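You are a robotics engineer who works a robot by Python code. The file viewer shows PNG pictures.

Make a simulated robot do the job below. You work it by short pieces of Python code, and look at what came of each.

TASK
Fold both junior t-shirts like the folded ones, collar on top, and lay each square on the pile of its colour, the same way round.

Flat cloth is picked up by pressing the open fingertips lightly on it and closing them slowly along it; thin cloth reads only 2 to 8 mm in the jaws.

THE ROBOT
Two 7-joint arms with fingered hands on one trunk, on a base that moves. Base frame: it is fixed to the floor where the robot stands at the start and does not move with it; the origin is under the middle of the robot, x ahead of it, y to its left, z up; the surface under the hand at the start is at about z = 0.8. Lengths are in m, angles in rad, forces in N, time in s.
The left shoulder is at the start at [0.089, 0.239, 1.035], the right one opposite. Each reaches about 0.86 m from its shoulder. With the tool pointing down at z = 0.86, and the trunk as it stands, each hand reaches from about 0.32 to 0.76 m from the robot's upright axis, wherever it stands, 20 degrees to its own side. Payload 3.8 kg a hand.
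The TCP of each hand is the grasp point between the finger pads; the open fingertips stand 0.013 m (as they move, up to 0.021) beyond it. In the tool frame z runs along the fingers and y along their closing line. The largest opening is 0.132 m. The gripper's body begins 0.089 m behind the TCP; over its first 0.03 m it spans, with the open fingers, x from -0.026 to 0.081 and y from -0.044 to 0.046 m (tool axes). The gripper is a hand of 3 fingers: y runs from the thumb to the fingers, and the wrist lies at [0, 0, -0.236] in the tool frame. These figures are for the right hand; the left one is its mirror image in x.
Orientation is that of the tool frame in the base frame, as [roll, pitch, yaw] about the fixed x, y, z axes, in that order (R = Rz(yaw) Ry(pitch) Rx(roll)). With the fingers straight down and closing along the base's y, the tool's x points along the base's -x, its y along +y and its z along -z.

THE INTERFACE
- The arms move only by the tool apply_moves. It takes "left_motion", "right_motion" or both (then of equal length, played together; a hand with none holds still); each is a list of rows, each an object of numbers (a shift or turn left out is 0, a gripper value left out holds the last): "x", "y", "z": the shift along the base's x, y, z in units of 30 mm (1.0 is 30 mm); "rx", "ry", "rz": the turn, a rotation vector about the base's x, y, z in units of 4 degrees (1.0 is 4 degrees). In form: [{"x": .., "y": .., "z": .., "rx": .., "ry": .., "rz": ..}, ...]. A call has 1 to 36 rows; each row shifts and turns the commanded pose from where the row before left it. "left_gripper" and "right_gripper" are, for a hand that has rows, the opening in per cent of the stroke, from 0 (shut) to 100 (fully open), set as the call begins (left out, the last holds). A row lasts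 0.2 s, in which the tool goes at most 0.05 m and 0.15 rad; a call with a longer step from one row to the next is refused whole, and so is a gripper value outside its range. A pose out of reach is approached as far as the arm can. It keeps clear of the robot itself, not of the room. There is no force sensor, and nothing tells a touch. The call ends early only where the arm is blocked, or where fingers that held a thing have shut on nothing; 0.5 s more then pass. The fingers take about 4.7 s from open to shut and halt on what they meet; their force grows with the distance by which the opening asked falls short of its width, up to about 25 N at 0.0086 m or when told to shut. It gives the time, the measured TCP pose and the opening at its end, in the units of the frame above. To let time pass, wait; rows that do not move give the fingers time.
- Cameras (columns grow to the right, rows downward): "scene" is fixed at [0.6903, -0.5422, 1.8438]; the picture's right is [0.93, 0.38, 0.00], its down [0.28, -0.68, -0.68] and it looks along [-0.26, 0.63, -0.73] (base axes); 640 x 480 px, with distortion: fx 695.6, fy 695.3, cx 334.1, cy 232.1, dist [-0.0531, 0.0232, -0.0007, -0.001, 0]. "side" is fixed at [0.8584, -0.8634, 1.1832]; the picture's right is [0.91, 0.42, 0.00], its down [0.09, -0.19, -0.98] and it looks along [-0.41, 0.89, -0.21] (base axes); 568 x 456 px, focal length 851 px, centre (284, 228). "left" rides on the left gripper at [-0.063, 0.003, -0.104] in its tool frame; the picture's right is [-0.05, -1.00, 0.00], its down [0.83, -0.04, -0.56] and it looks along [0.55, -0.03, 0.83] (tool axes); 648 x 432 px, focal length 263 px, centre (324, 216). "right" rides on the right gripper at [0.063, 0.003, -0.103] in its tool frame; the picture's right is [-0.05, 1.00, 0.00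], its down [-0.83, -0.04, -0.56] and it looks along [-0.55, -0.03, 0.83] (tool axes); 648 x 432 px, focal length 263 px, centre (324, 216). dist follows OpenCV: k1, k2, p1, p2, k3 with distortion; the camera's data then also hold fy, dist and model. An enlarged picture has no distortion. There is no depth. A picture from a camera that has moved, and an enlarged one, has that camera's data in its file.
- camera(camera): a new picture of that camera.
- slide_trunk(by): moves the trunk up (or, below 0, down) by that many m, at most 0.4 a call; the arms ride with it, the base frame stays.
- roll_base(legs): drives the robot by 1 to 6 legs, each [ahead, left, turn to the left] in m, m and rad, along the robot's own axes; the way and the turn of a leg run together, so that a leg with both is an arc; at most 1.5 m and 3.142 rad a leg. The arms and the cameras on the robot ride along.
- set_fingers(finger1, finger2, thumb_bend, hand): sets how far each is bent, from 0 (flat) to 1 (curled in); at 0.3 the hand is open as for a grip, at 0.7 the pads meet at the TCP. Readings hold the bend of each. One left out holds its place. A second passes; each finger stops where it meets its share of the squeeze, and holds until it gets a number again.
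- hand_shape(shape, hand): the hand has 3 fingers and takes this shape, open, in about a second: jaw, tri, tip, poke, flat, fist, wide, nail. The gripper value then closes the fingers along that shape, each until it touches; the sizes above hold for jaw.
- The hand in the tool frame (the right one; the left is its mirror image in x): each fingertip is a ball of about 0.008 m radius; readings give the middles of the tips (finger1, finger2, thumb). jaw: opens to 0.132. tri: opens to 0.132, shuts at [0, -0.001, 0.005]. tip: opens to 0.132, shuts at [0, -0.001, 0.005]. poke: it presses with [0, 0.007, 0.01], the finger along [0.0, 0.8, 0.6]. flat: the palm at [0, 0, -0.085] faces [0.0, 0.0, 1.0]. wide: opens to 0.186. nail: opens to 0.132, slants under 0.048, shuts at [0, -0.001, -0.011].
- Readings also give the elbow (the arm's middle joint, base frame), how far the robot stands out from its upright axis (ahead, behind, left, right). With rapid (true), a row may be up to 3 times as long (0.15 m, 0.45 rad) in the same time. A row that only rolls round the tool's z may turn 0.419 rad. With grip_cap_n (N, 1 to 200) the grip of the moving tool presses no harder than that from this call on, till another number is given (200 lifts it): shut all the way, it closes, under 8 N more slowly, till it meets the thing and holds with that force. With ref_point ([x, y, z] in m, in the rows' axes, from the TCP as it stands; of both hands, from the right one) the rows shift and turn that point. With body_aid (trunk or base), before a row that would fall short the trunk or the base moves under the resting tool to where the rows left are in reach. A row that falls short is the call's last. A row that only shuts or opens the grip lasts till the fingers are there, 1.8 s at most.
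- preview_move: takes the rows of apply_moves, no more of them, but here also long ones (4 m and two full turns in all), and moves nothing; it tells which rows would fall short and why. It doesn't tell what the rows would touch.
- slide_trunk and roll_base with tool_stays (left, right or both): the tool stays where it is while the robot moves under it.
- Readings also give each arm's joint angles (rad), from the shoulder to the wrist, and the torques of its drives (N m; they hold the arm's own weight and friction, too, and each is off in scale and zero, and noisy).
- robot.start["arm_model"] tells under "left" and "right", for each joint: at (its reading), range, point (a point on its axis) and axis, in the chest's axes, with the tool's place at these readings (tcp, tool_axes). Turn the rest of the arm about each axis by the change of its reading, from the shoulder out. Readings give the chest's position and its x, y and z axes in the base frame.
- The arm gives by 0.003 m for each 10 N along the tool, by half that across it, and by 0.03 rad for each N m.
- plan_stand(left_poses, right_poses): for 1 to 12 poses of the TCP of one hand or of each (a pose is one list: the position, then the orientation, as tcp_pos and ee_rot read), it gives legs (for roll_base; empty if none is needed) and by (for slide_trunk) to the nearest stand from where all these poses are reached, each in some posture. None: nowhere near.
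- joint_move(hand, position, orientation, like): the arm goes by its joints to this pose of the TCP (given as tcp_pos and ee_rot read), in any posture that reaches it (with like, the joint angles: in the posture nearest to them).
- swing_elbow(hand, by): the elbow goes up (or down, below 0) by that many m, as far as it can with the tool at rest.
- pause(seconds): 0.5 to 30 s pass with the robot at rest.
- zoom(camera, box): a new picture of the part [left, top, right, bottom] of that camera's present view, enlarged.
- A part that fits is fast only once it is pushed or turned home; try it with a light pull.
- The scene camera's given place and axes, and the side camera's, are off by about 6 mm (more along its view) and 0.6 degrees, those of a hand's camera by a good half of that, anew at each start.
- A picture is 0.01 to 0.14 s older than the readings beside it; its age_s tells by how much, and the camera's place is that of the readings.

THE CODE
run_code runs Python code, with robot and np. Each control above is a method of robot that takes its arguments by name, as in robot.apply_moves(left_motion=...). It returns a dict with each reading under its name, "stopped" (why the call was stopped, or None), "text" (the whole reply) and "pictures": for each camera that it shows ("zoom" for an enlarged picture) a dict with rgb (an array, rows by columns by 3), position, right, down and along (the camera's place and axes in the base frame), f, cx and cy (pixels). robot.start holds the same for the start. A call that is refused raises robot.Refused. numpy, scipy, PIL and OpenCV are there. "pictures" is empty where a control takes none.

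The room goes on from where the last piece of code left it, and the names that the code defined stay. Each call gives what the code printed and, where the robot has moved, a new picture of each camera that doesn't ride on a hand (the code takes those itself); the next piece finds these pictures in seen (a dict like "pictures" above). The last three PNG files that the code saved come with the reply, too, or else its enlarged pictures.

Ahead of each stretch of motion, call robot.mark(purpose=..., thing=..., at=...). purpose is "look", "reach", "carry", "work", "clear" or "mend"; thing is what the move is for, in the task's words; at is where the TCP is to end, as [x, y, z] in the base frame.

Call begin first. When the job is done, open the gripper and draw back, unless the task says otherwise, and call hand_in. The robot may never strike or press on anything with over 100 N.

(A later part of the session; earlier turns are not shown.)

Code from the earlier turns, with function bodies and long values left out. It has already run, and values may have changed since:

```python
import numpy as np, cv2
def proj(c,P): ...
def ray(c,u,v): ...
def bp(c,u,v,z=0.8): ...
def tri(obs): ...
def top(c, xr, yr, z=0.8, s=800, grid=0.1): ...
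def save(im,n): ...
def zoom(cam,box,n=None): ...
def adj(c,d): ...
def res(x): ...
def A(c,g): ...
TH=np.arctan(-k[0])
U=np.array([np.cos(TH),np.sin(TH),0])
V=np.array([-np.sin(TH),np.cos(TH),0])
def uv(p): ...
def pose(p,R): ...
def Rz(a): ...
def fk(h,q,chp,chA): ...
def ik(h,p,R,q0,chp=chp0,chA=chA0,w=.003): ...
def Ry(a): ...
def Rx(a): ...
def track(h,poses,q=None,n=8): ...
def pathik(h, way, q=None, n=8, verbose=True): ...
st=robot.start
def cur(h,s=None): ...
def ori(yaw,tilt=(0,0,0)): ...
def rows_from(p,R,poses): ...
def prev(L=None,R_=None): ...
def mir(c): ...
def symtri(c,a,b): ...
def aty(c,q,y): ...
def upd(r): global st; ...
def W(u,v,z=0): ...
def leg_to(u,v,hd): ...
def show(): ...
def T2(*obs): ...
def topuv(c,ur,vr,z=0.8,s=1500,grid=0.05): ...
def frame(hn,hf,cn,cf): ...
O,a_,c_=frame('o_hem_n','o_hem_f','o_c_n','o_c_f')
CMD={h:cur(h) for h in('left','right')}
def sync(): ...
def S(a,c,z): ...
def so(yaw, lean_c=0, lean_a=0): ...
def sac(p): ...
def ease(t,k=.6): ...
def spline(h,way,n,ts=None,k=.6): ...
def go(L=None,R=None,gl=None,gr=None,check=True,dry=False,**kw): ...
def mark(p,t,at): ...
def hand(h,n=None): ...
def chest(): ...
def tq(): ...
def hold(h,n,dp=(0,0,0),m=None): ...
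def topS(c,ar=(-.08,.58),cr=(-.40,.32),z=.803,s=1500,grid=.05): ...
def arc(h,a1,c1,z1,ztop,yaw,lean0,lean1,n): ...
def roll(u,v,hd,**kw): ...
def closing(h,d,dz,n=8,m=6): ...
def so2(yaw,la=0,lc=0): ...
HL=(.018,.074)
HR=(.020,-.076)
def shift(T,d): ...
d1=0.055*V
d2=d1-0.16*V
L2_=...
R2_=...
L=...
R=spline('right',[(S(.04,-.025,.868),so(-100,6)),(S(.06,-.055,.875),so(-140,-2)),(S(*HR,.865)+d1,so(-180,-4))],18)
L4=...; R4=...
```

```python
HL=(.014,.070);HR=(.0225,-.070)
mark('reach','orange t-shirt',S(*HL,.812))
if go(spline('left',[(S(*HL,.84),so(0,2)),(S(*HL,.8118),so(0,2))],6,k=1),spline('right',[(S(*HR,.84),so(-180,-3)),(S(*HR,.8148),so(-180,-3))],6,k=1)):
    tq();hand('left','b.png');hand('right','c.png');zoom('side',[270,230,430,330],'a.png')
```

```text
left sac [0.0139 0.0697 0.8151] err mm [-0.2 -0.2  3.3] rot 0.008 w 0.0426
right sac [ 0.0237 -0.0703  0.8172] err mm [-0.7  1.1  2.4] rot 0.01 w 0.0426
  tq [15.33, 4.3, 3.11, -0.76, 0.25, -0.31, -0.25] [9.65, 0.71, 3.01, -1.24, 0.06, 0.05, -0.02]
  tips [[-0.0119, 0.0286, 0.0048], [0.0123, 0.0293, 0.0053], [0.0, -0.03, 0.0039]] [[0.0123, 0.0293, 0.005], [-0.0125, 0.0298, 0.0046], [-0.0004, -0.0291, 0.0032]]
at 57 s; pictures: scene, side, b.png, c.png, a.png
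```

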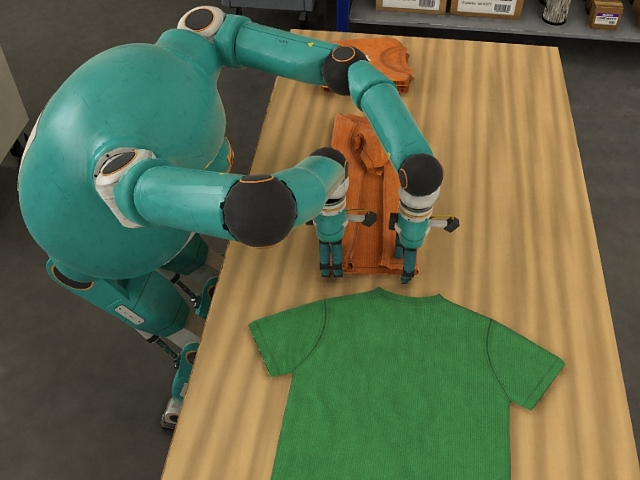

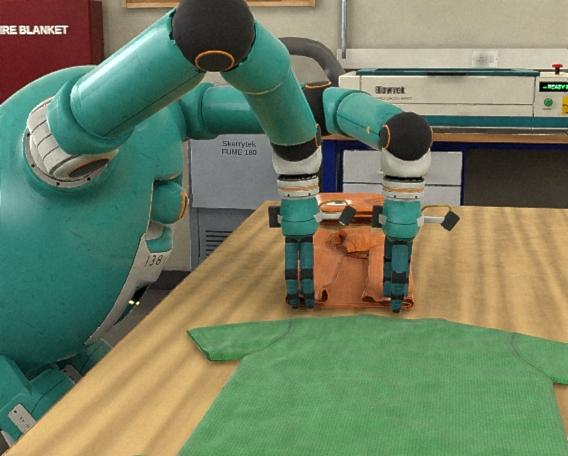

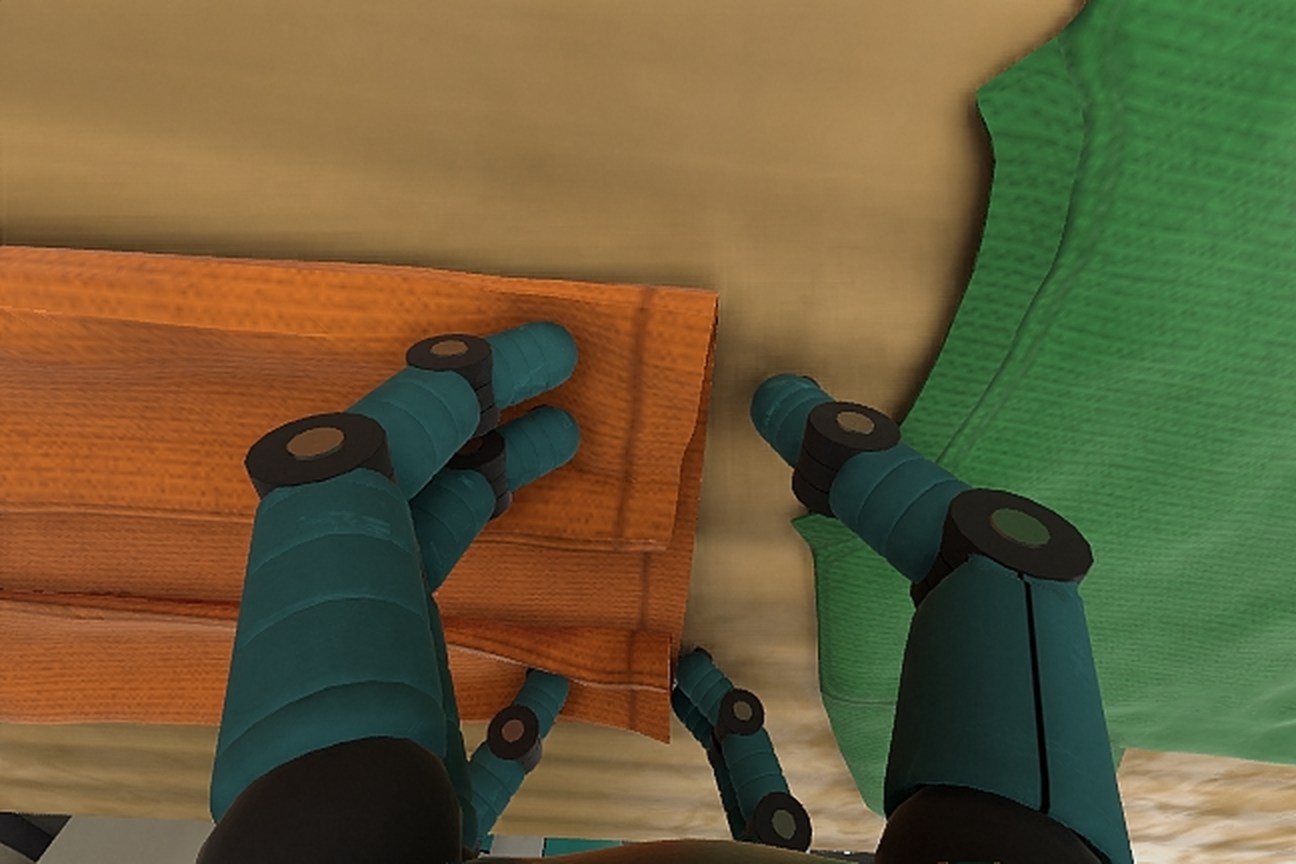

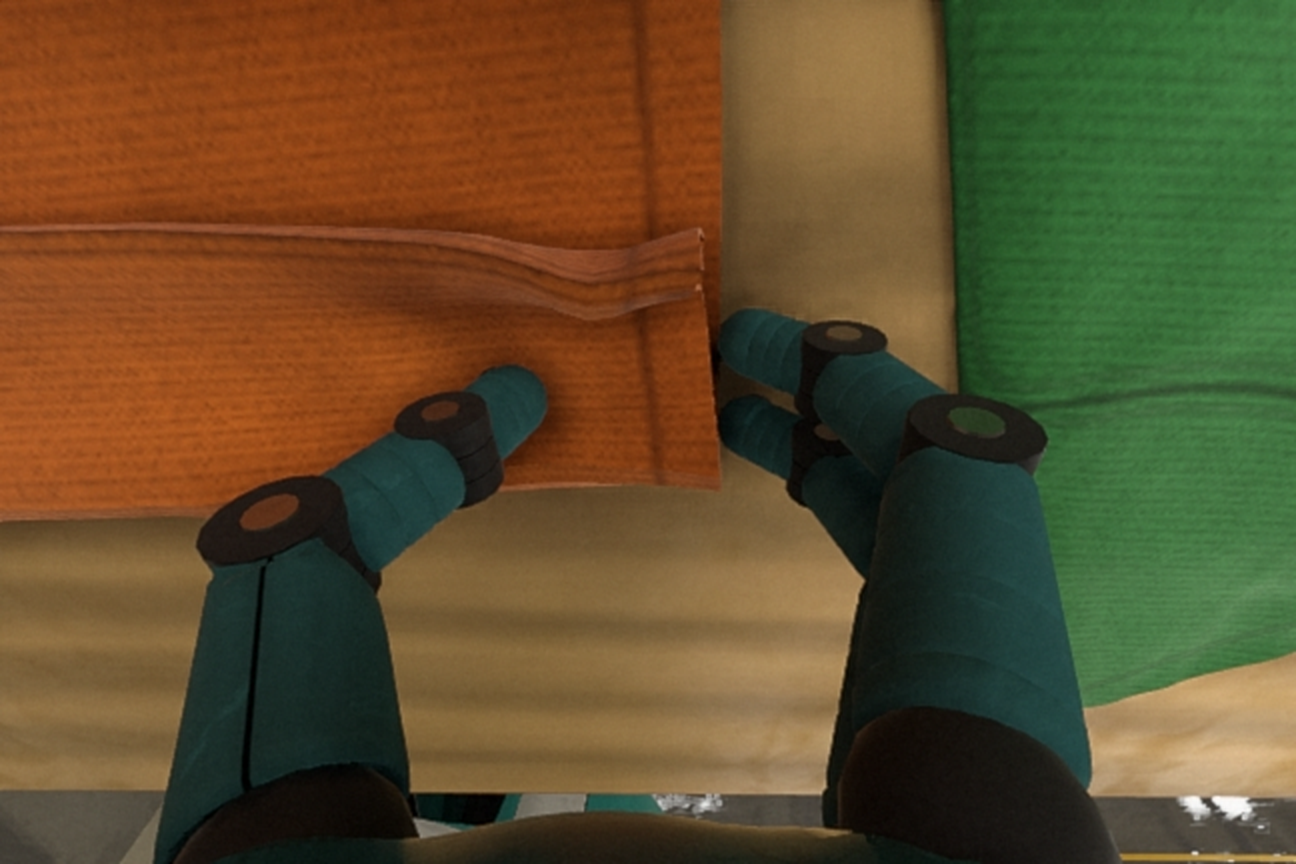

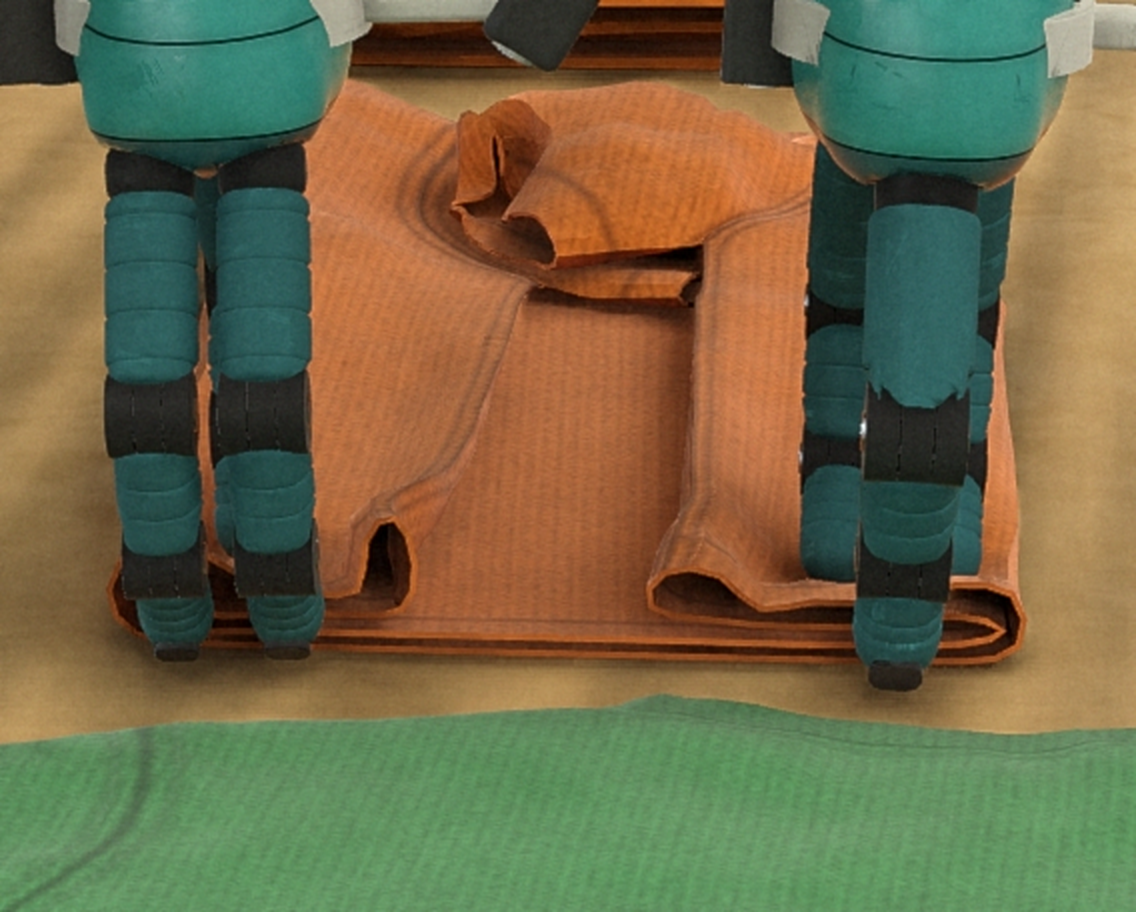

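```python
mark('work','orange t-shirt',S(HL[0]+.017,HL[1],.812))
if go(closing('left',.018*a_,0,9,7),closing('right',.016*a_,0,9,7),0,0):
    tq();hand('left','b.png');hand('right','c.png');zoom('side',[270,230,430,330],'a.png')
```

```text
left sac [0.0326 0.0699 0.8157] err mm [-0.3  0.5  3.9] rot 0.007 w 0.0
right sac [ 0.0397 -0.0698  0.818 ] err mm [-0.2  1.2  3.2] rot 0.005 w 0.0011
  tq [14.36, 4.69, 3.35, -0.25, 0.06, -0.6, -0.17] [9.09, -0.67, 2.59, -0.91, 0.08, 0.03, 0.05]
  tips [[-0.0121, 0.0084, 0.0054], [0.0122, 0.0092, 0.0062], [0.0004, -0.0074, 0.0048]] [[0.0122, 0.003, 0.0062], [-0.0123, 0.0039, 0.0053], [-0.0004, -0.0143, 0.0031]]
at 61 s; pictures: scene, side, b.png, c.png, a.png
```

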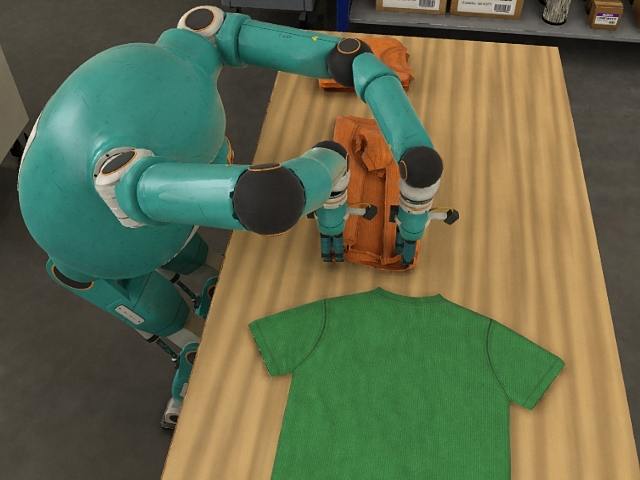

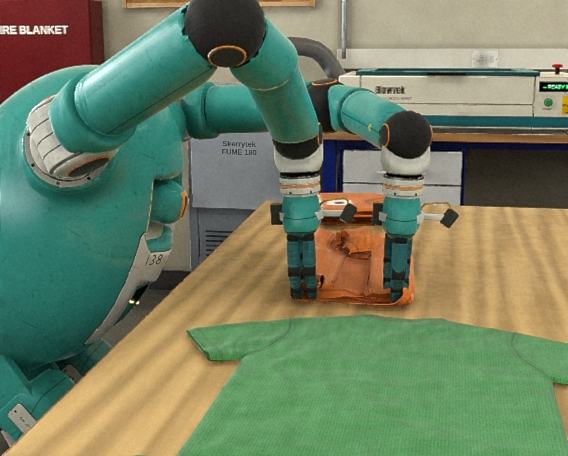

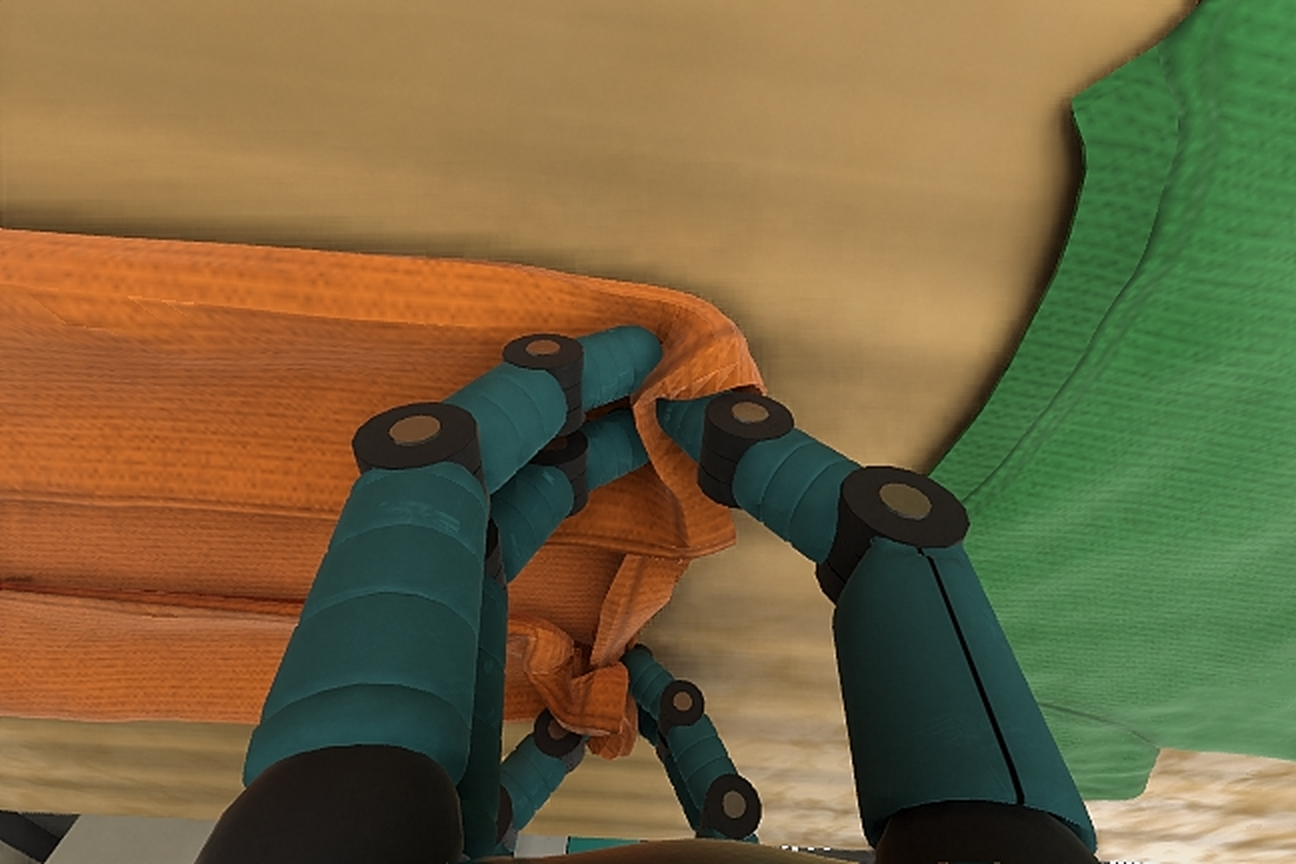

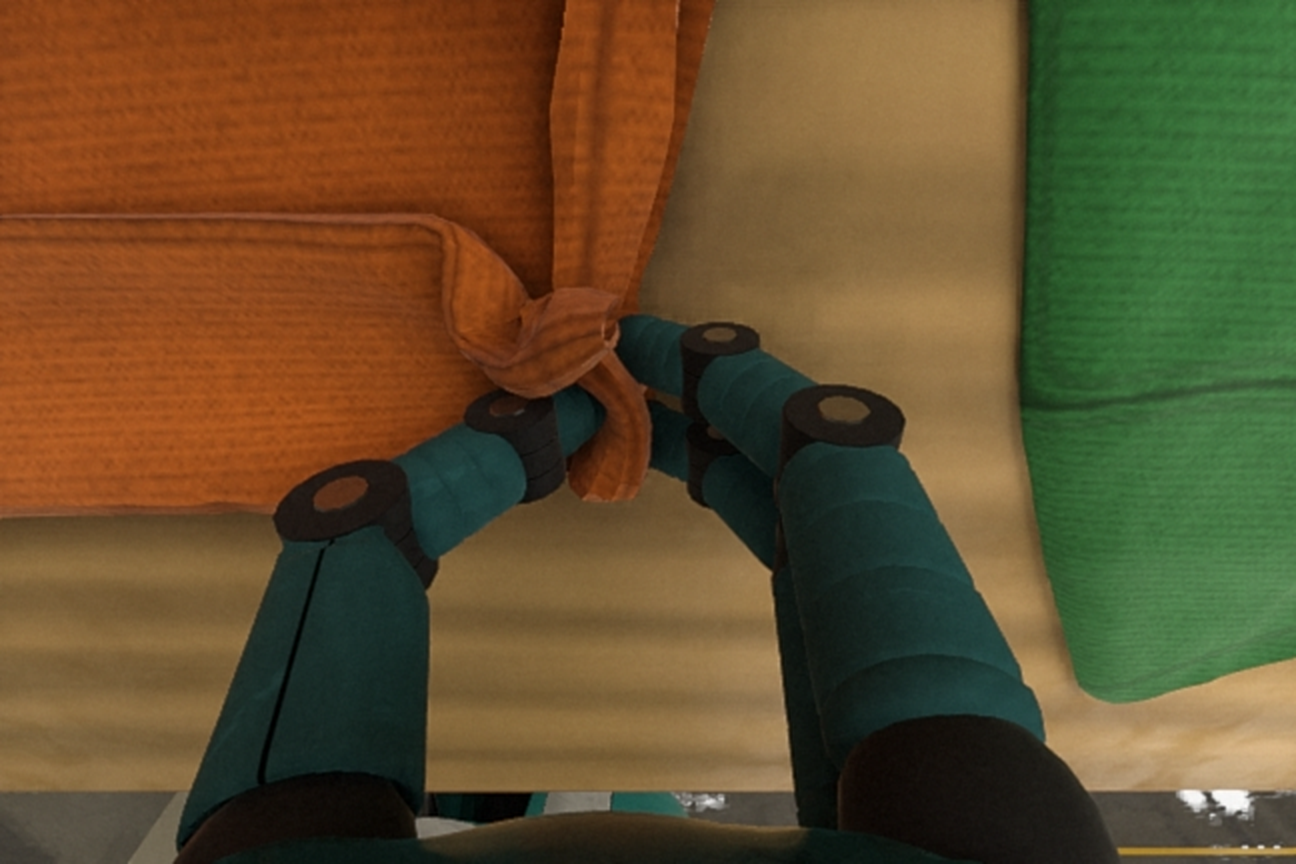

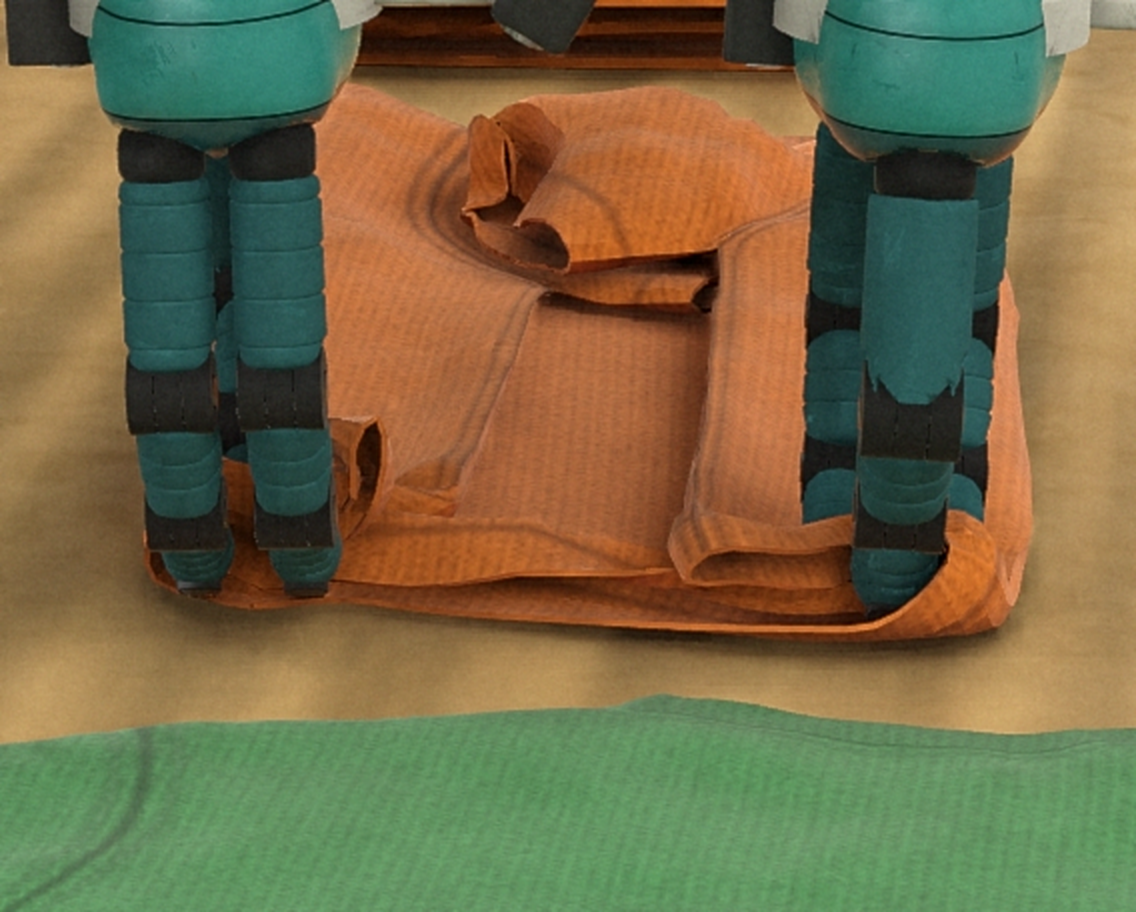

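```python
L=spline('left',[(S(.095,HL[1],.882),so(0,2,7)),(S(.175,HL[1],.958),so(0,2,16))],12,k=.7)
R=spline('right',[(S(.102,HR[1],.885),so(-180,-3,7)),(S(.182,HR[1],.961),so(-180,-3,16))],12,k=.7)
mark('work','orange t-shirt',S(.432,HL[1],.85))
if go(L,R):
    hand('left','b.png');zoom('side',[240,130,480,340],'a.png');zoom('scene',[255,85,545,302],'c.png')
```

```text
left sac [0.1749 0.0705 0.958 ] err mm [0.5 0.1 0. ] rot 0.004 w 0.0
right sac [ 0.1825 -0.0703  0.9606] err mm [-0.4  0.4 -0.4] rot 0.003 w 0.001
at 65 s; pictures: scene, side, b.png, a.png, c.png
```

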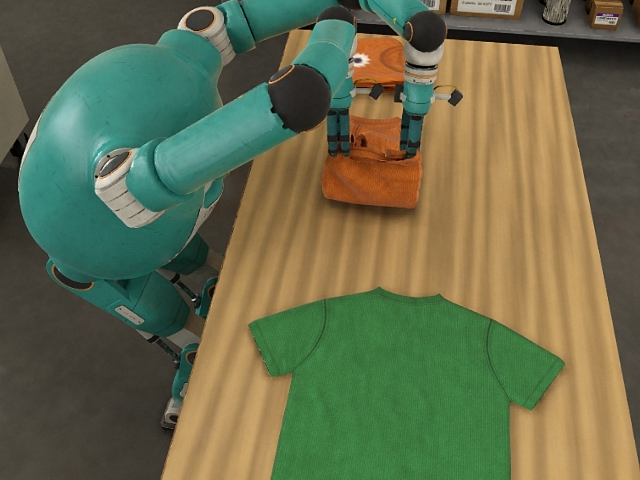

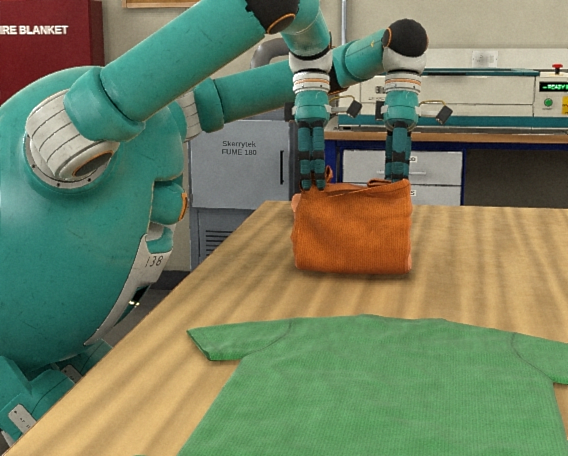

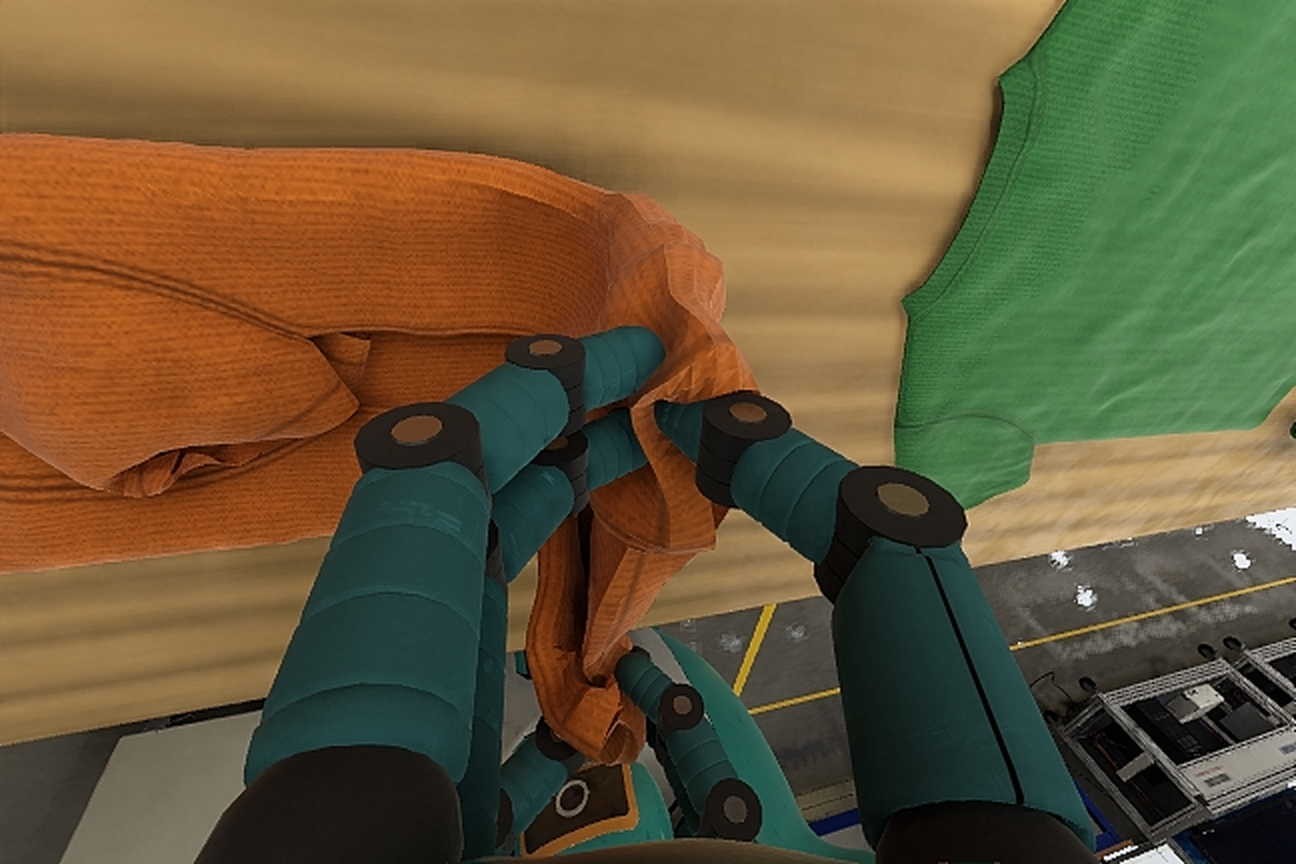

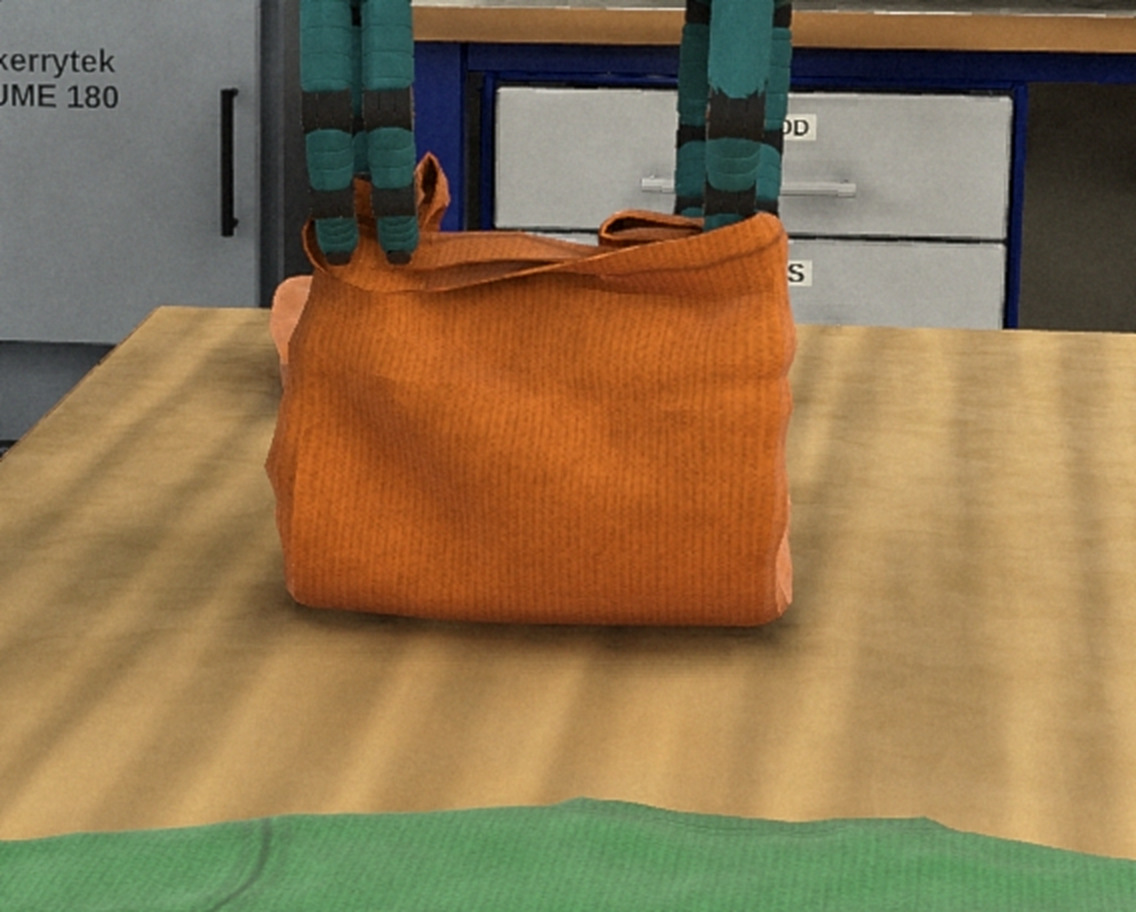

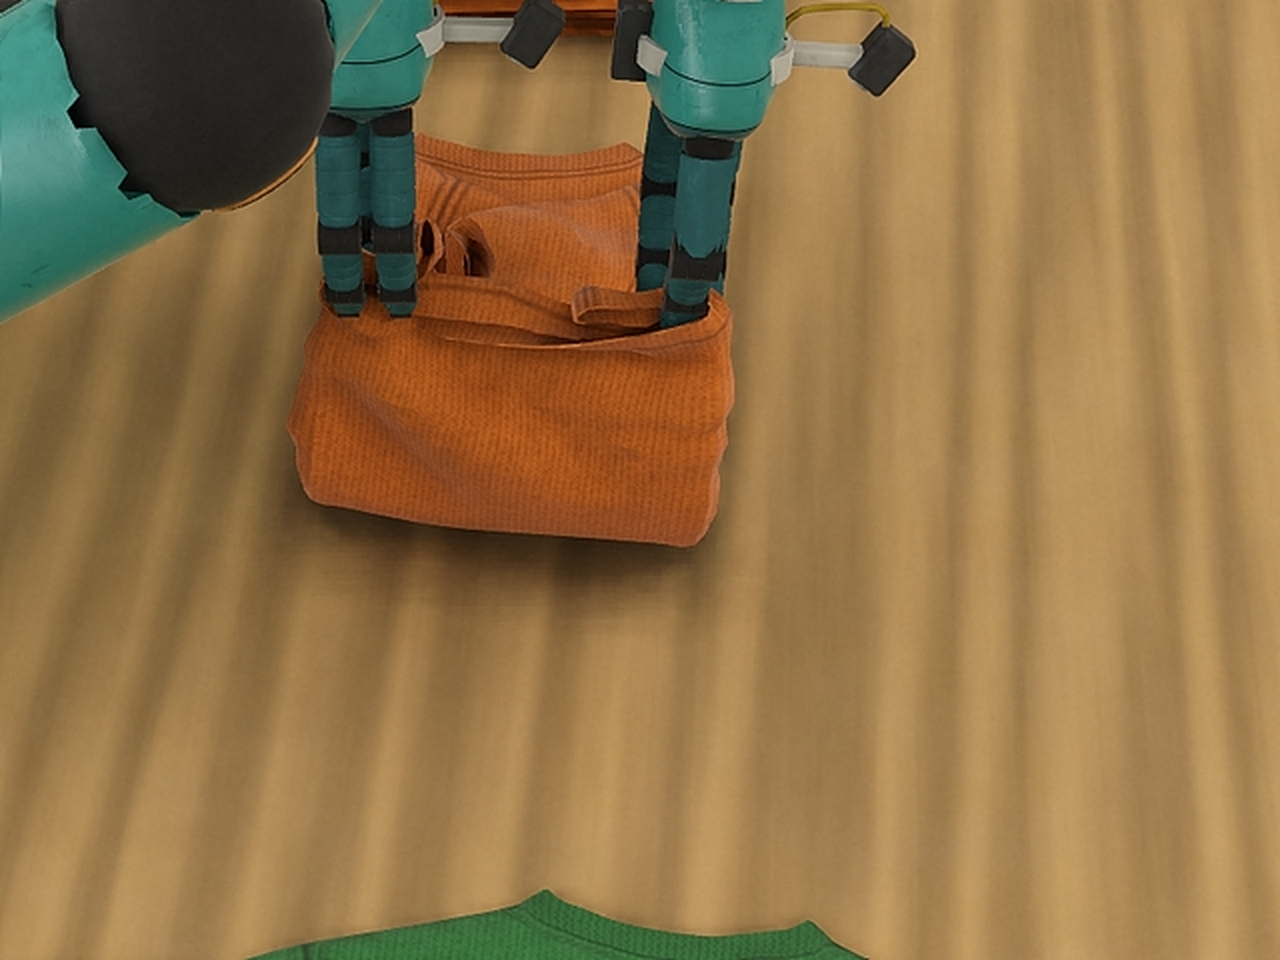

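```python
x,y,hd=st['robot x, y, heading'];b=np.array([x,y,0])+.138*a_
roll(b@U,b@V,hd)
for h in CMD: print(h,sac(CMD[h][0]))
L=spline('left',[(S(.378,HL[1],.897),so(0,2,30)),(S(.425,HL[1],.848),so(0,2,42))],10,k=.7)
R=spline('right',[(S(.387,HR[1],.900),so(-180,-3,30)),(S(.435,HR[1],.851),so(-180,-3,42))],10,k=.7)
if go(L,R):
    hand('left','b.png');zoom('side',[260,150,460,300],'a.png');Z=A(zoom('scene',[280,70,480,220]),'scene');save(topS(Z,ar=(.15,.6),cr=(-.17,.17),z=.82,s=2200),'c.png')
```

```text
t 66.9 base uv [0.019  0.4404] hd -0.3 chest [-0.0524, 0.442, 1.043]
left uv [0.554  0.4638 0.9577] w 0.0 q [2.203, 0.932, -1.25, 1.546, -1.211, 1.491, -0.374] tips [[-0.0115, 0.0079, 0.0056], [0.012, 0.0094, 0.0043], [0.0003, -0.0047, 0.005]]
right uv [0.4135 0.4635 0.9603] w 0.001 q [2.683, 0.579, -1.63, 1.728, -1.038, 1.602, -0.035] tips [[0.0125, 0.0021, 0.005], [-0.0121, 0.0036, 0.0056], [0.0002, -0.0125, 0.0032]]
left [0.3119 0.0705 0.9577]
right [ 0.3192 -0.0698  0.9603]
left sac [0.4265 0.0691 0.8483] err mm [-1.3  1.2  0.3] rot 0.007 w 0.0
right sac [ 0.4358 -0.0701  0.8513] err mm [-0.4  0.7  0.3] rot 0.003 w 0.0007
at 70 s; pictures: scene, side, b.png, a.png, c.png
```

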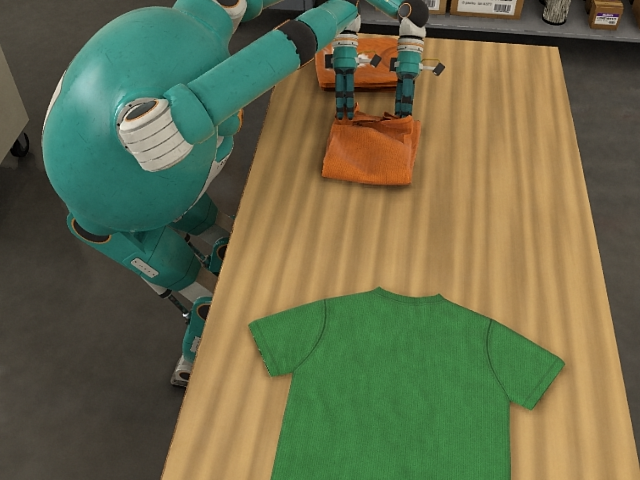

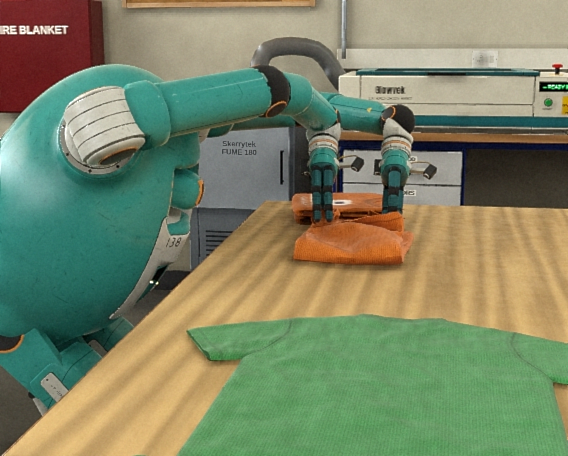

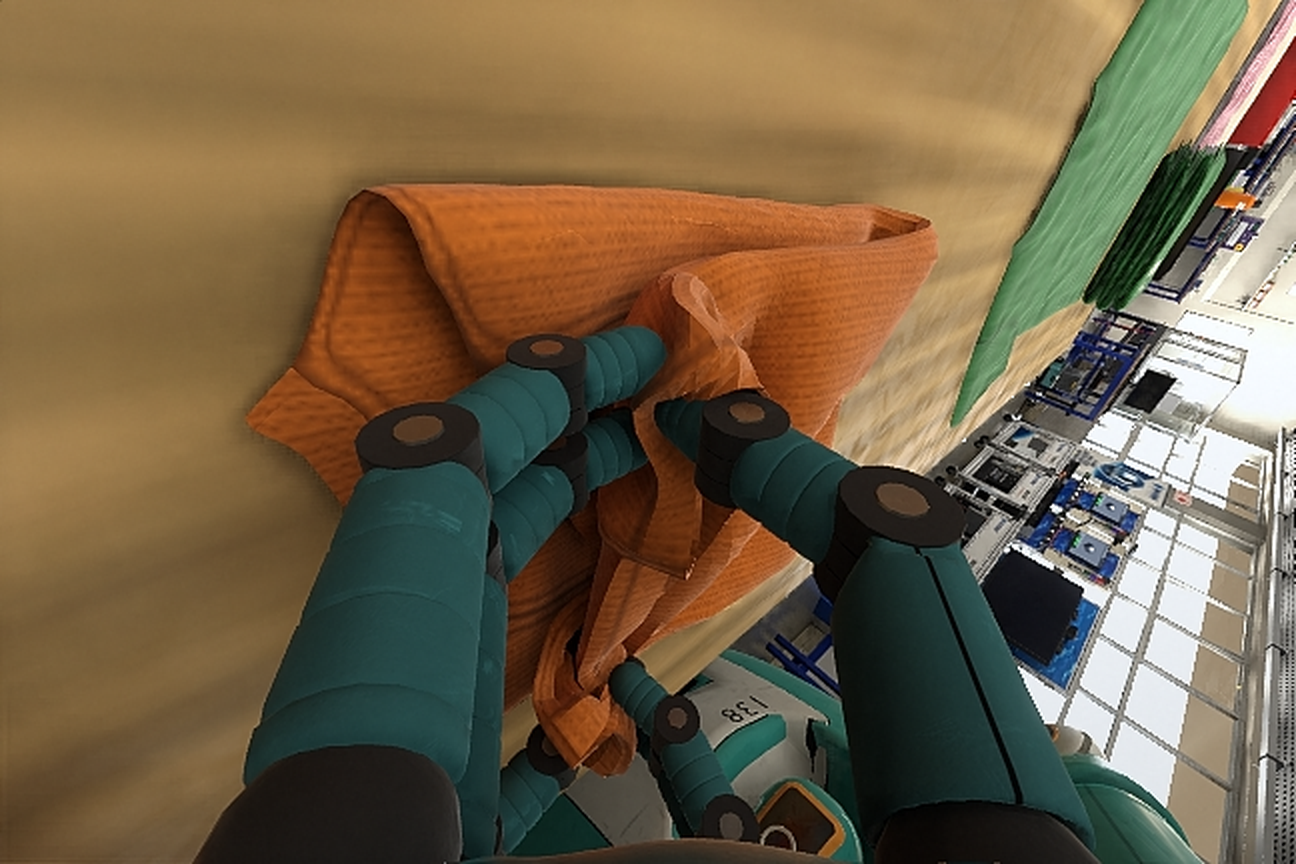

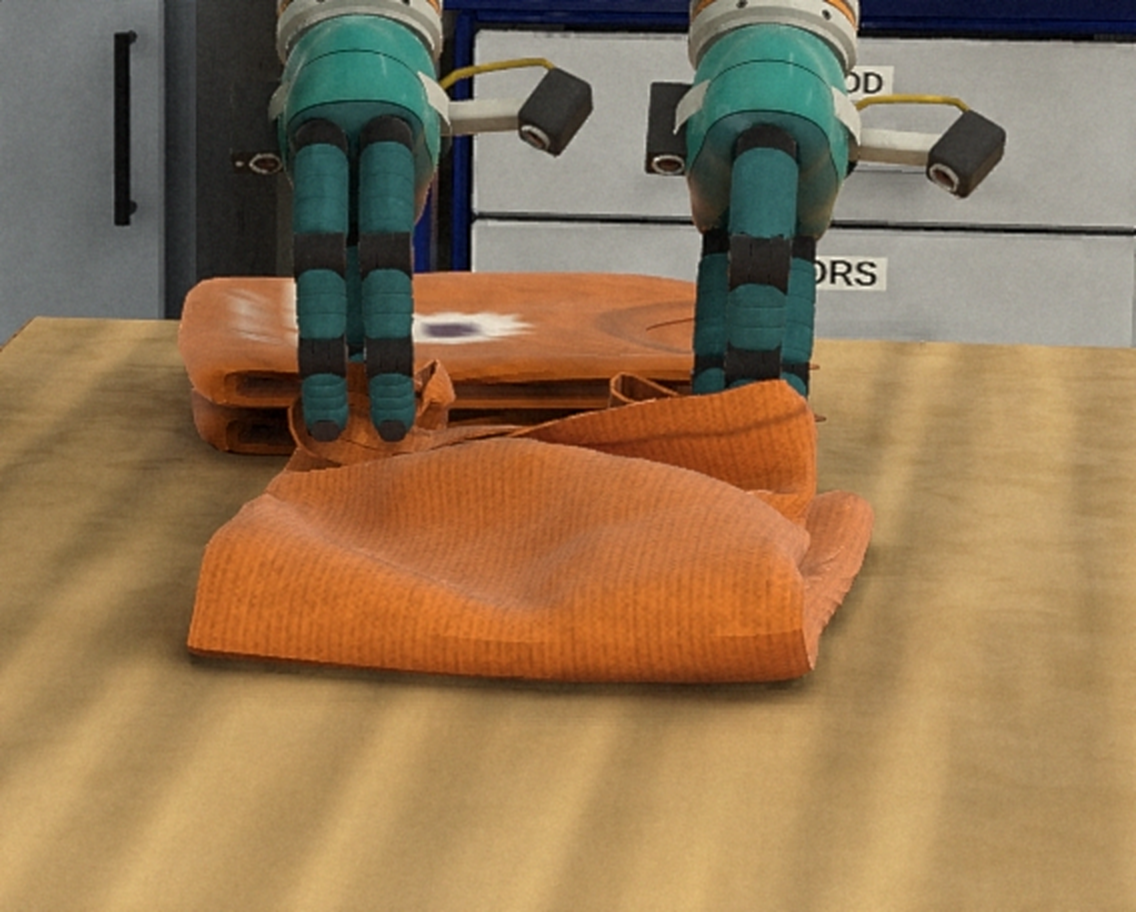

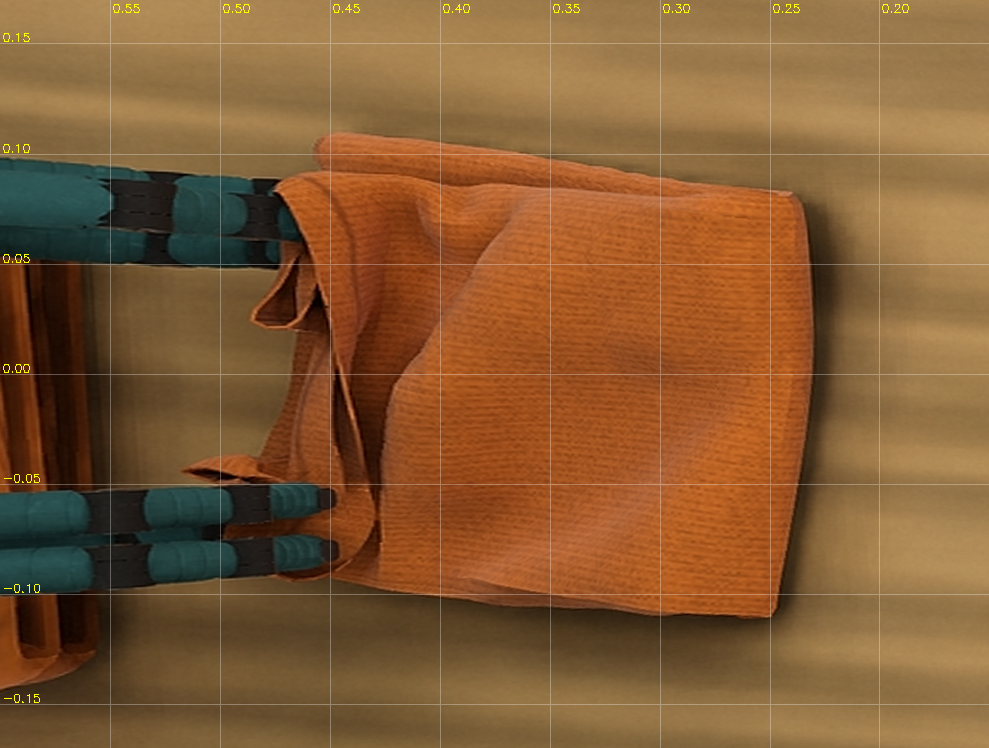

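```python
L5=hand('left');R5=hand('right','b.png')
for n,c,q,z in [('collar far tip',L5,(247,421),.801),('shoulder far',L5,(368,190),.815),('shoulder far low',L5,(325,290),.803),('fold far',L5,(934,228),.815)]:
    print(n,sac(bp(c,q[0]/2,q[1]/2,z)))
save(topS(L5,ar=(.15,.6),cr=(-.17,.17),z=.81,s=2200),'a.png');save(topS(R5,ar=(.15,.6),cr=(-.17,.17),z=.81,s=2200),'c.png')
```

```text
collar far tip [0.4959 0.0692 0.801 ]
shoulder far [0.466  0.1136 0.815 ]
shoulder far low [0.475  0.0936 0.803 ]
fold far [0.2001 0.0729 0.815 ]
at 70 s; pictures: b.png, a.png, c.png
```

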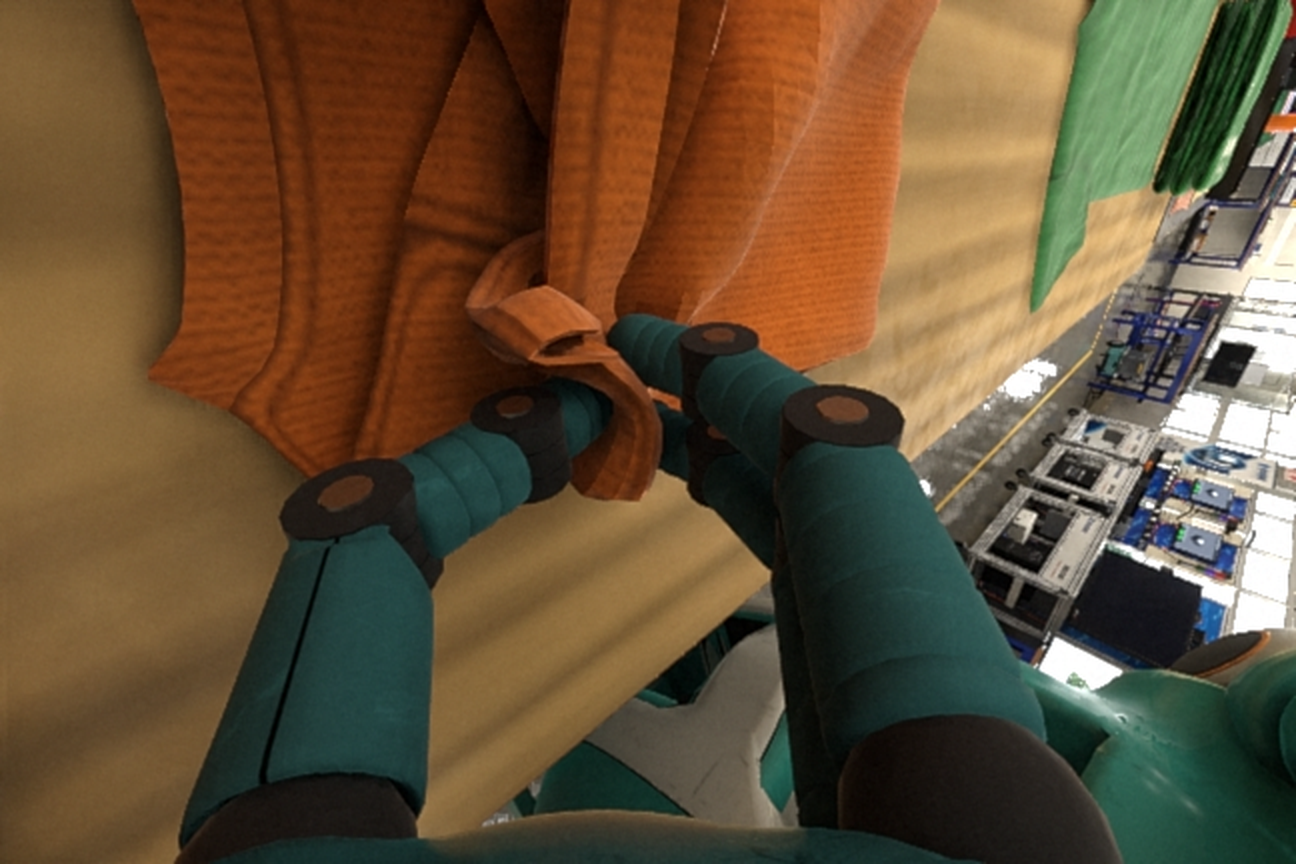

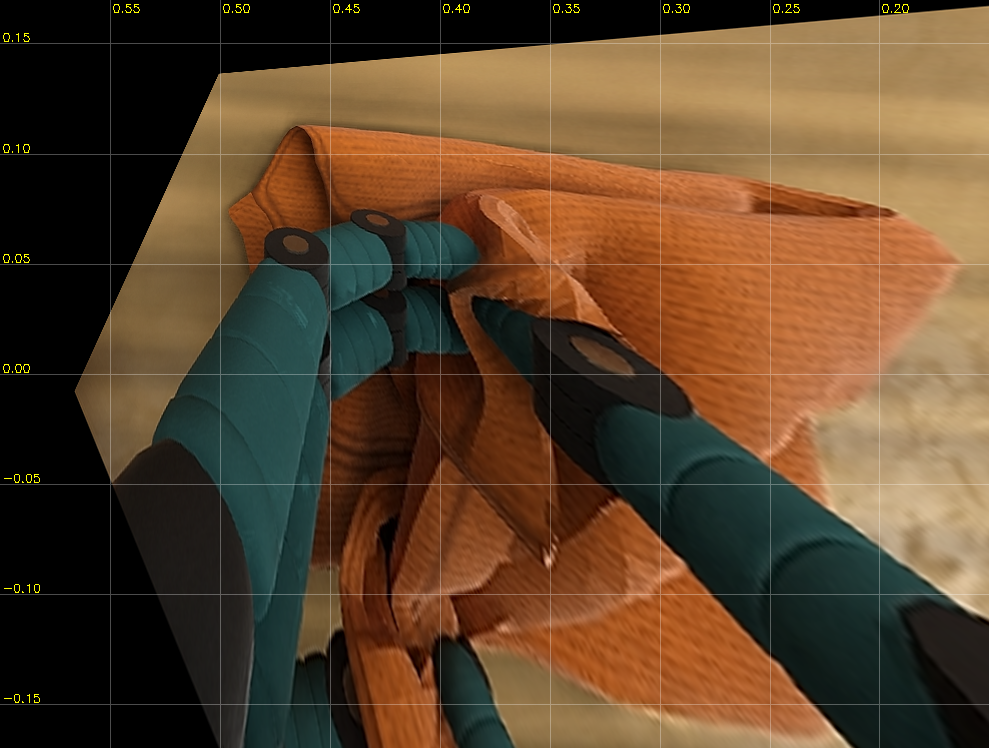

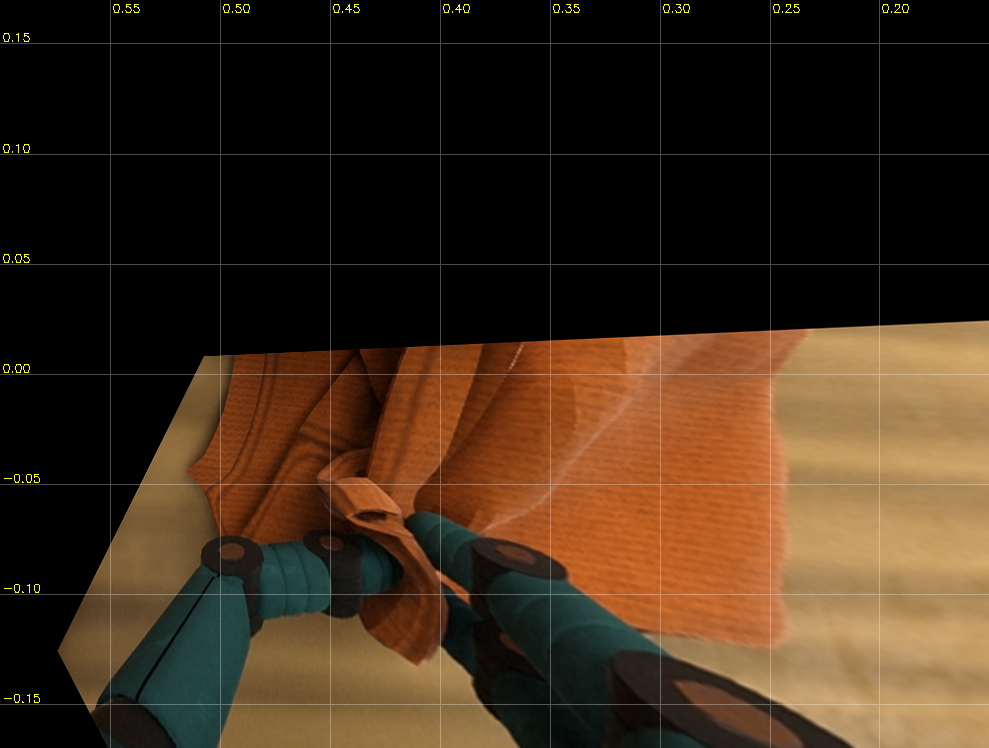

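```python
L=spline('left',[(S(.443,.086,.843),so(-5,2,42))],5,k=.8)
R=spline('right',[(S(.465,-.054,.846),so(-185,-3,42))],5,k=.8)
mark('work','orange t-shirt',L[-1][0])
if go(L,R):
    hand('left','b.png');zoom('side',[260,150,460,300],'a.png');Z=A(zoom('scene',[280,70,480,220]),'scene');save(topS(Z,ar=(.15,.6),cr=(-.17,.17),z=.82,s=2200),'c.png')
```

```text
PREVIEW right hand would fall short: row 4, 5 (row 4: joint 2, 6 at its end (1 is at the shoulder); short by 0.01 m and 0.017 rad; no clear posture reaches the last pose from here; it does with the base 0.071 m ahead and 0.071 to the left; it does with the tool turned by [0.209, -0.087, 0.14] rad about the base axes; with body_aid the robot looks for a place from which the rows are in reach)
left fingertips at the last pose, as now bent (base frame): [[0.395, 0.729, 0.835], [0.372, 0.723, 0.834], [0.386, 0.717, 0.843]]
right fingertips at the last pose, as now bent (base frame): [[0.258, 0.698, 0.846], [0.235, 0.691, 0.844], [0.244, 0.707, 0.837]]
at 70 s; pictures: scene, side
```

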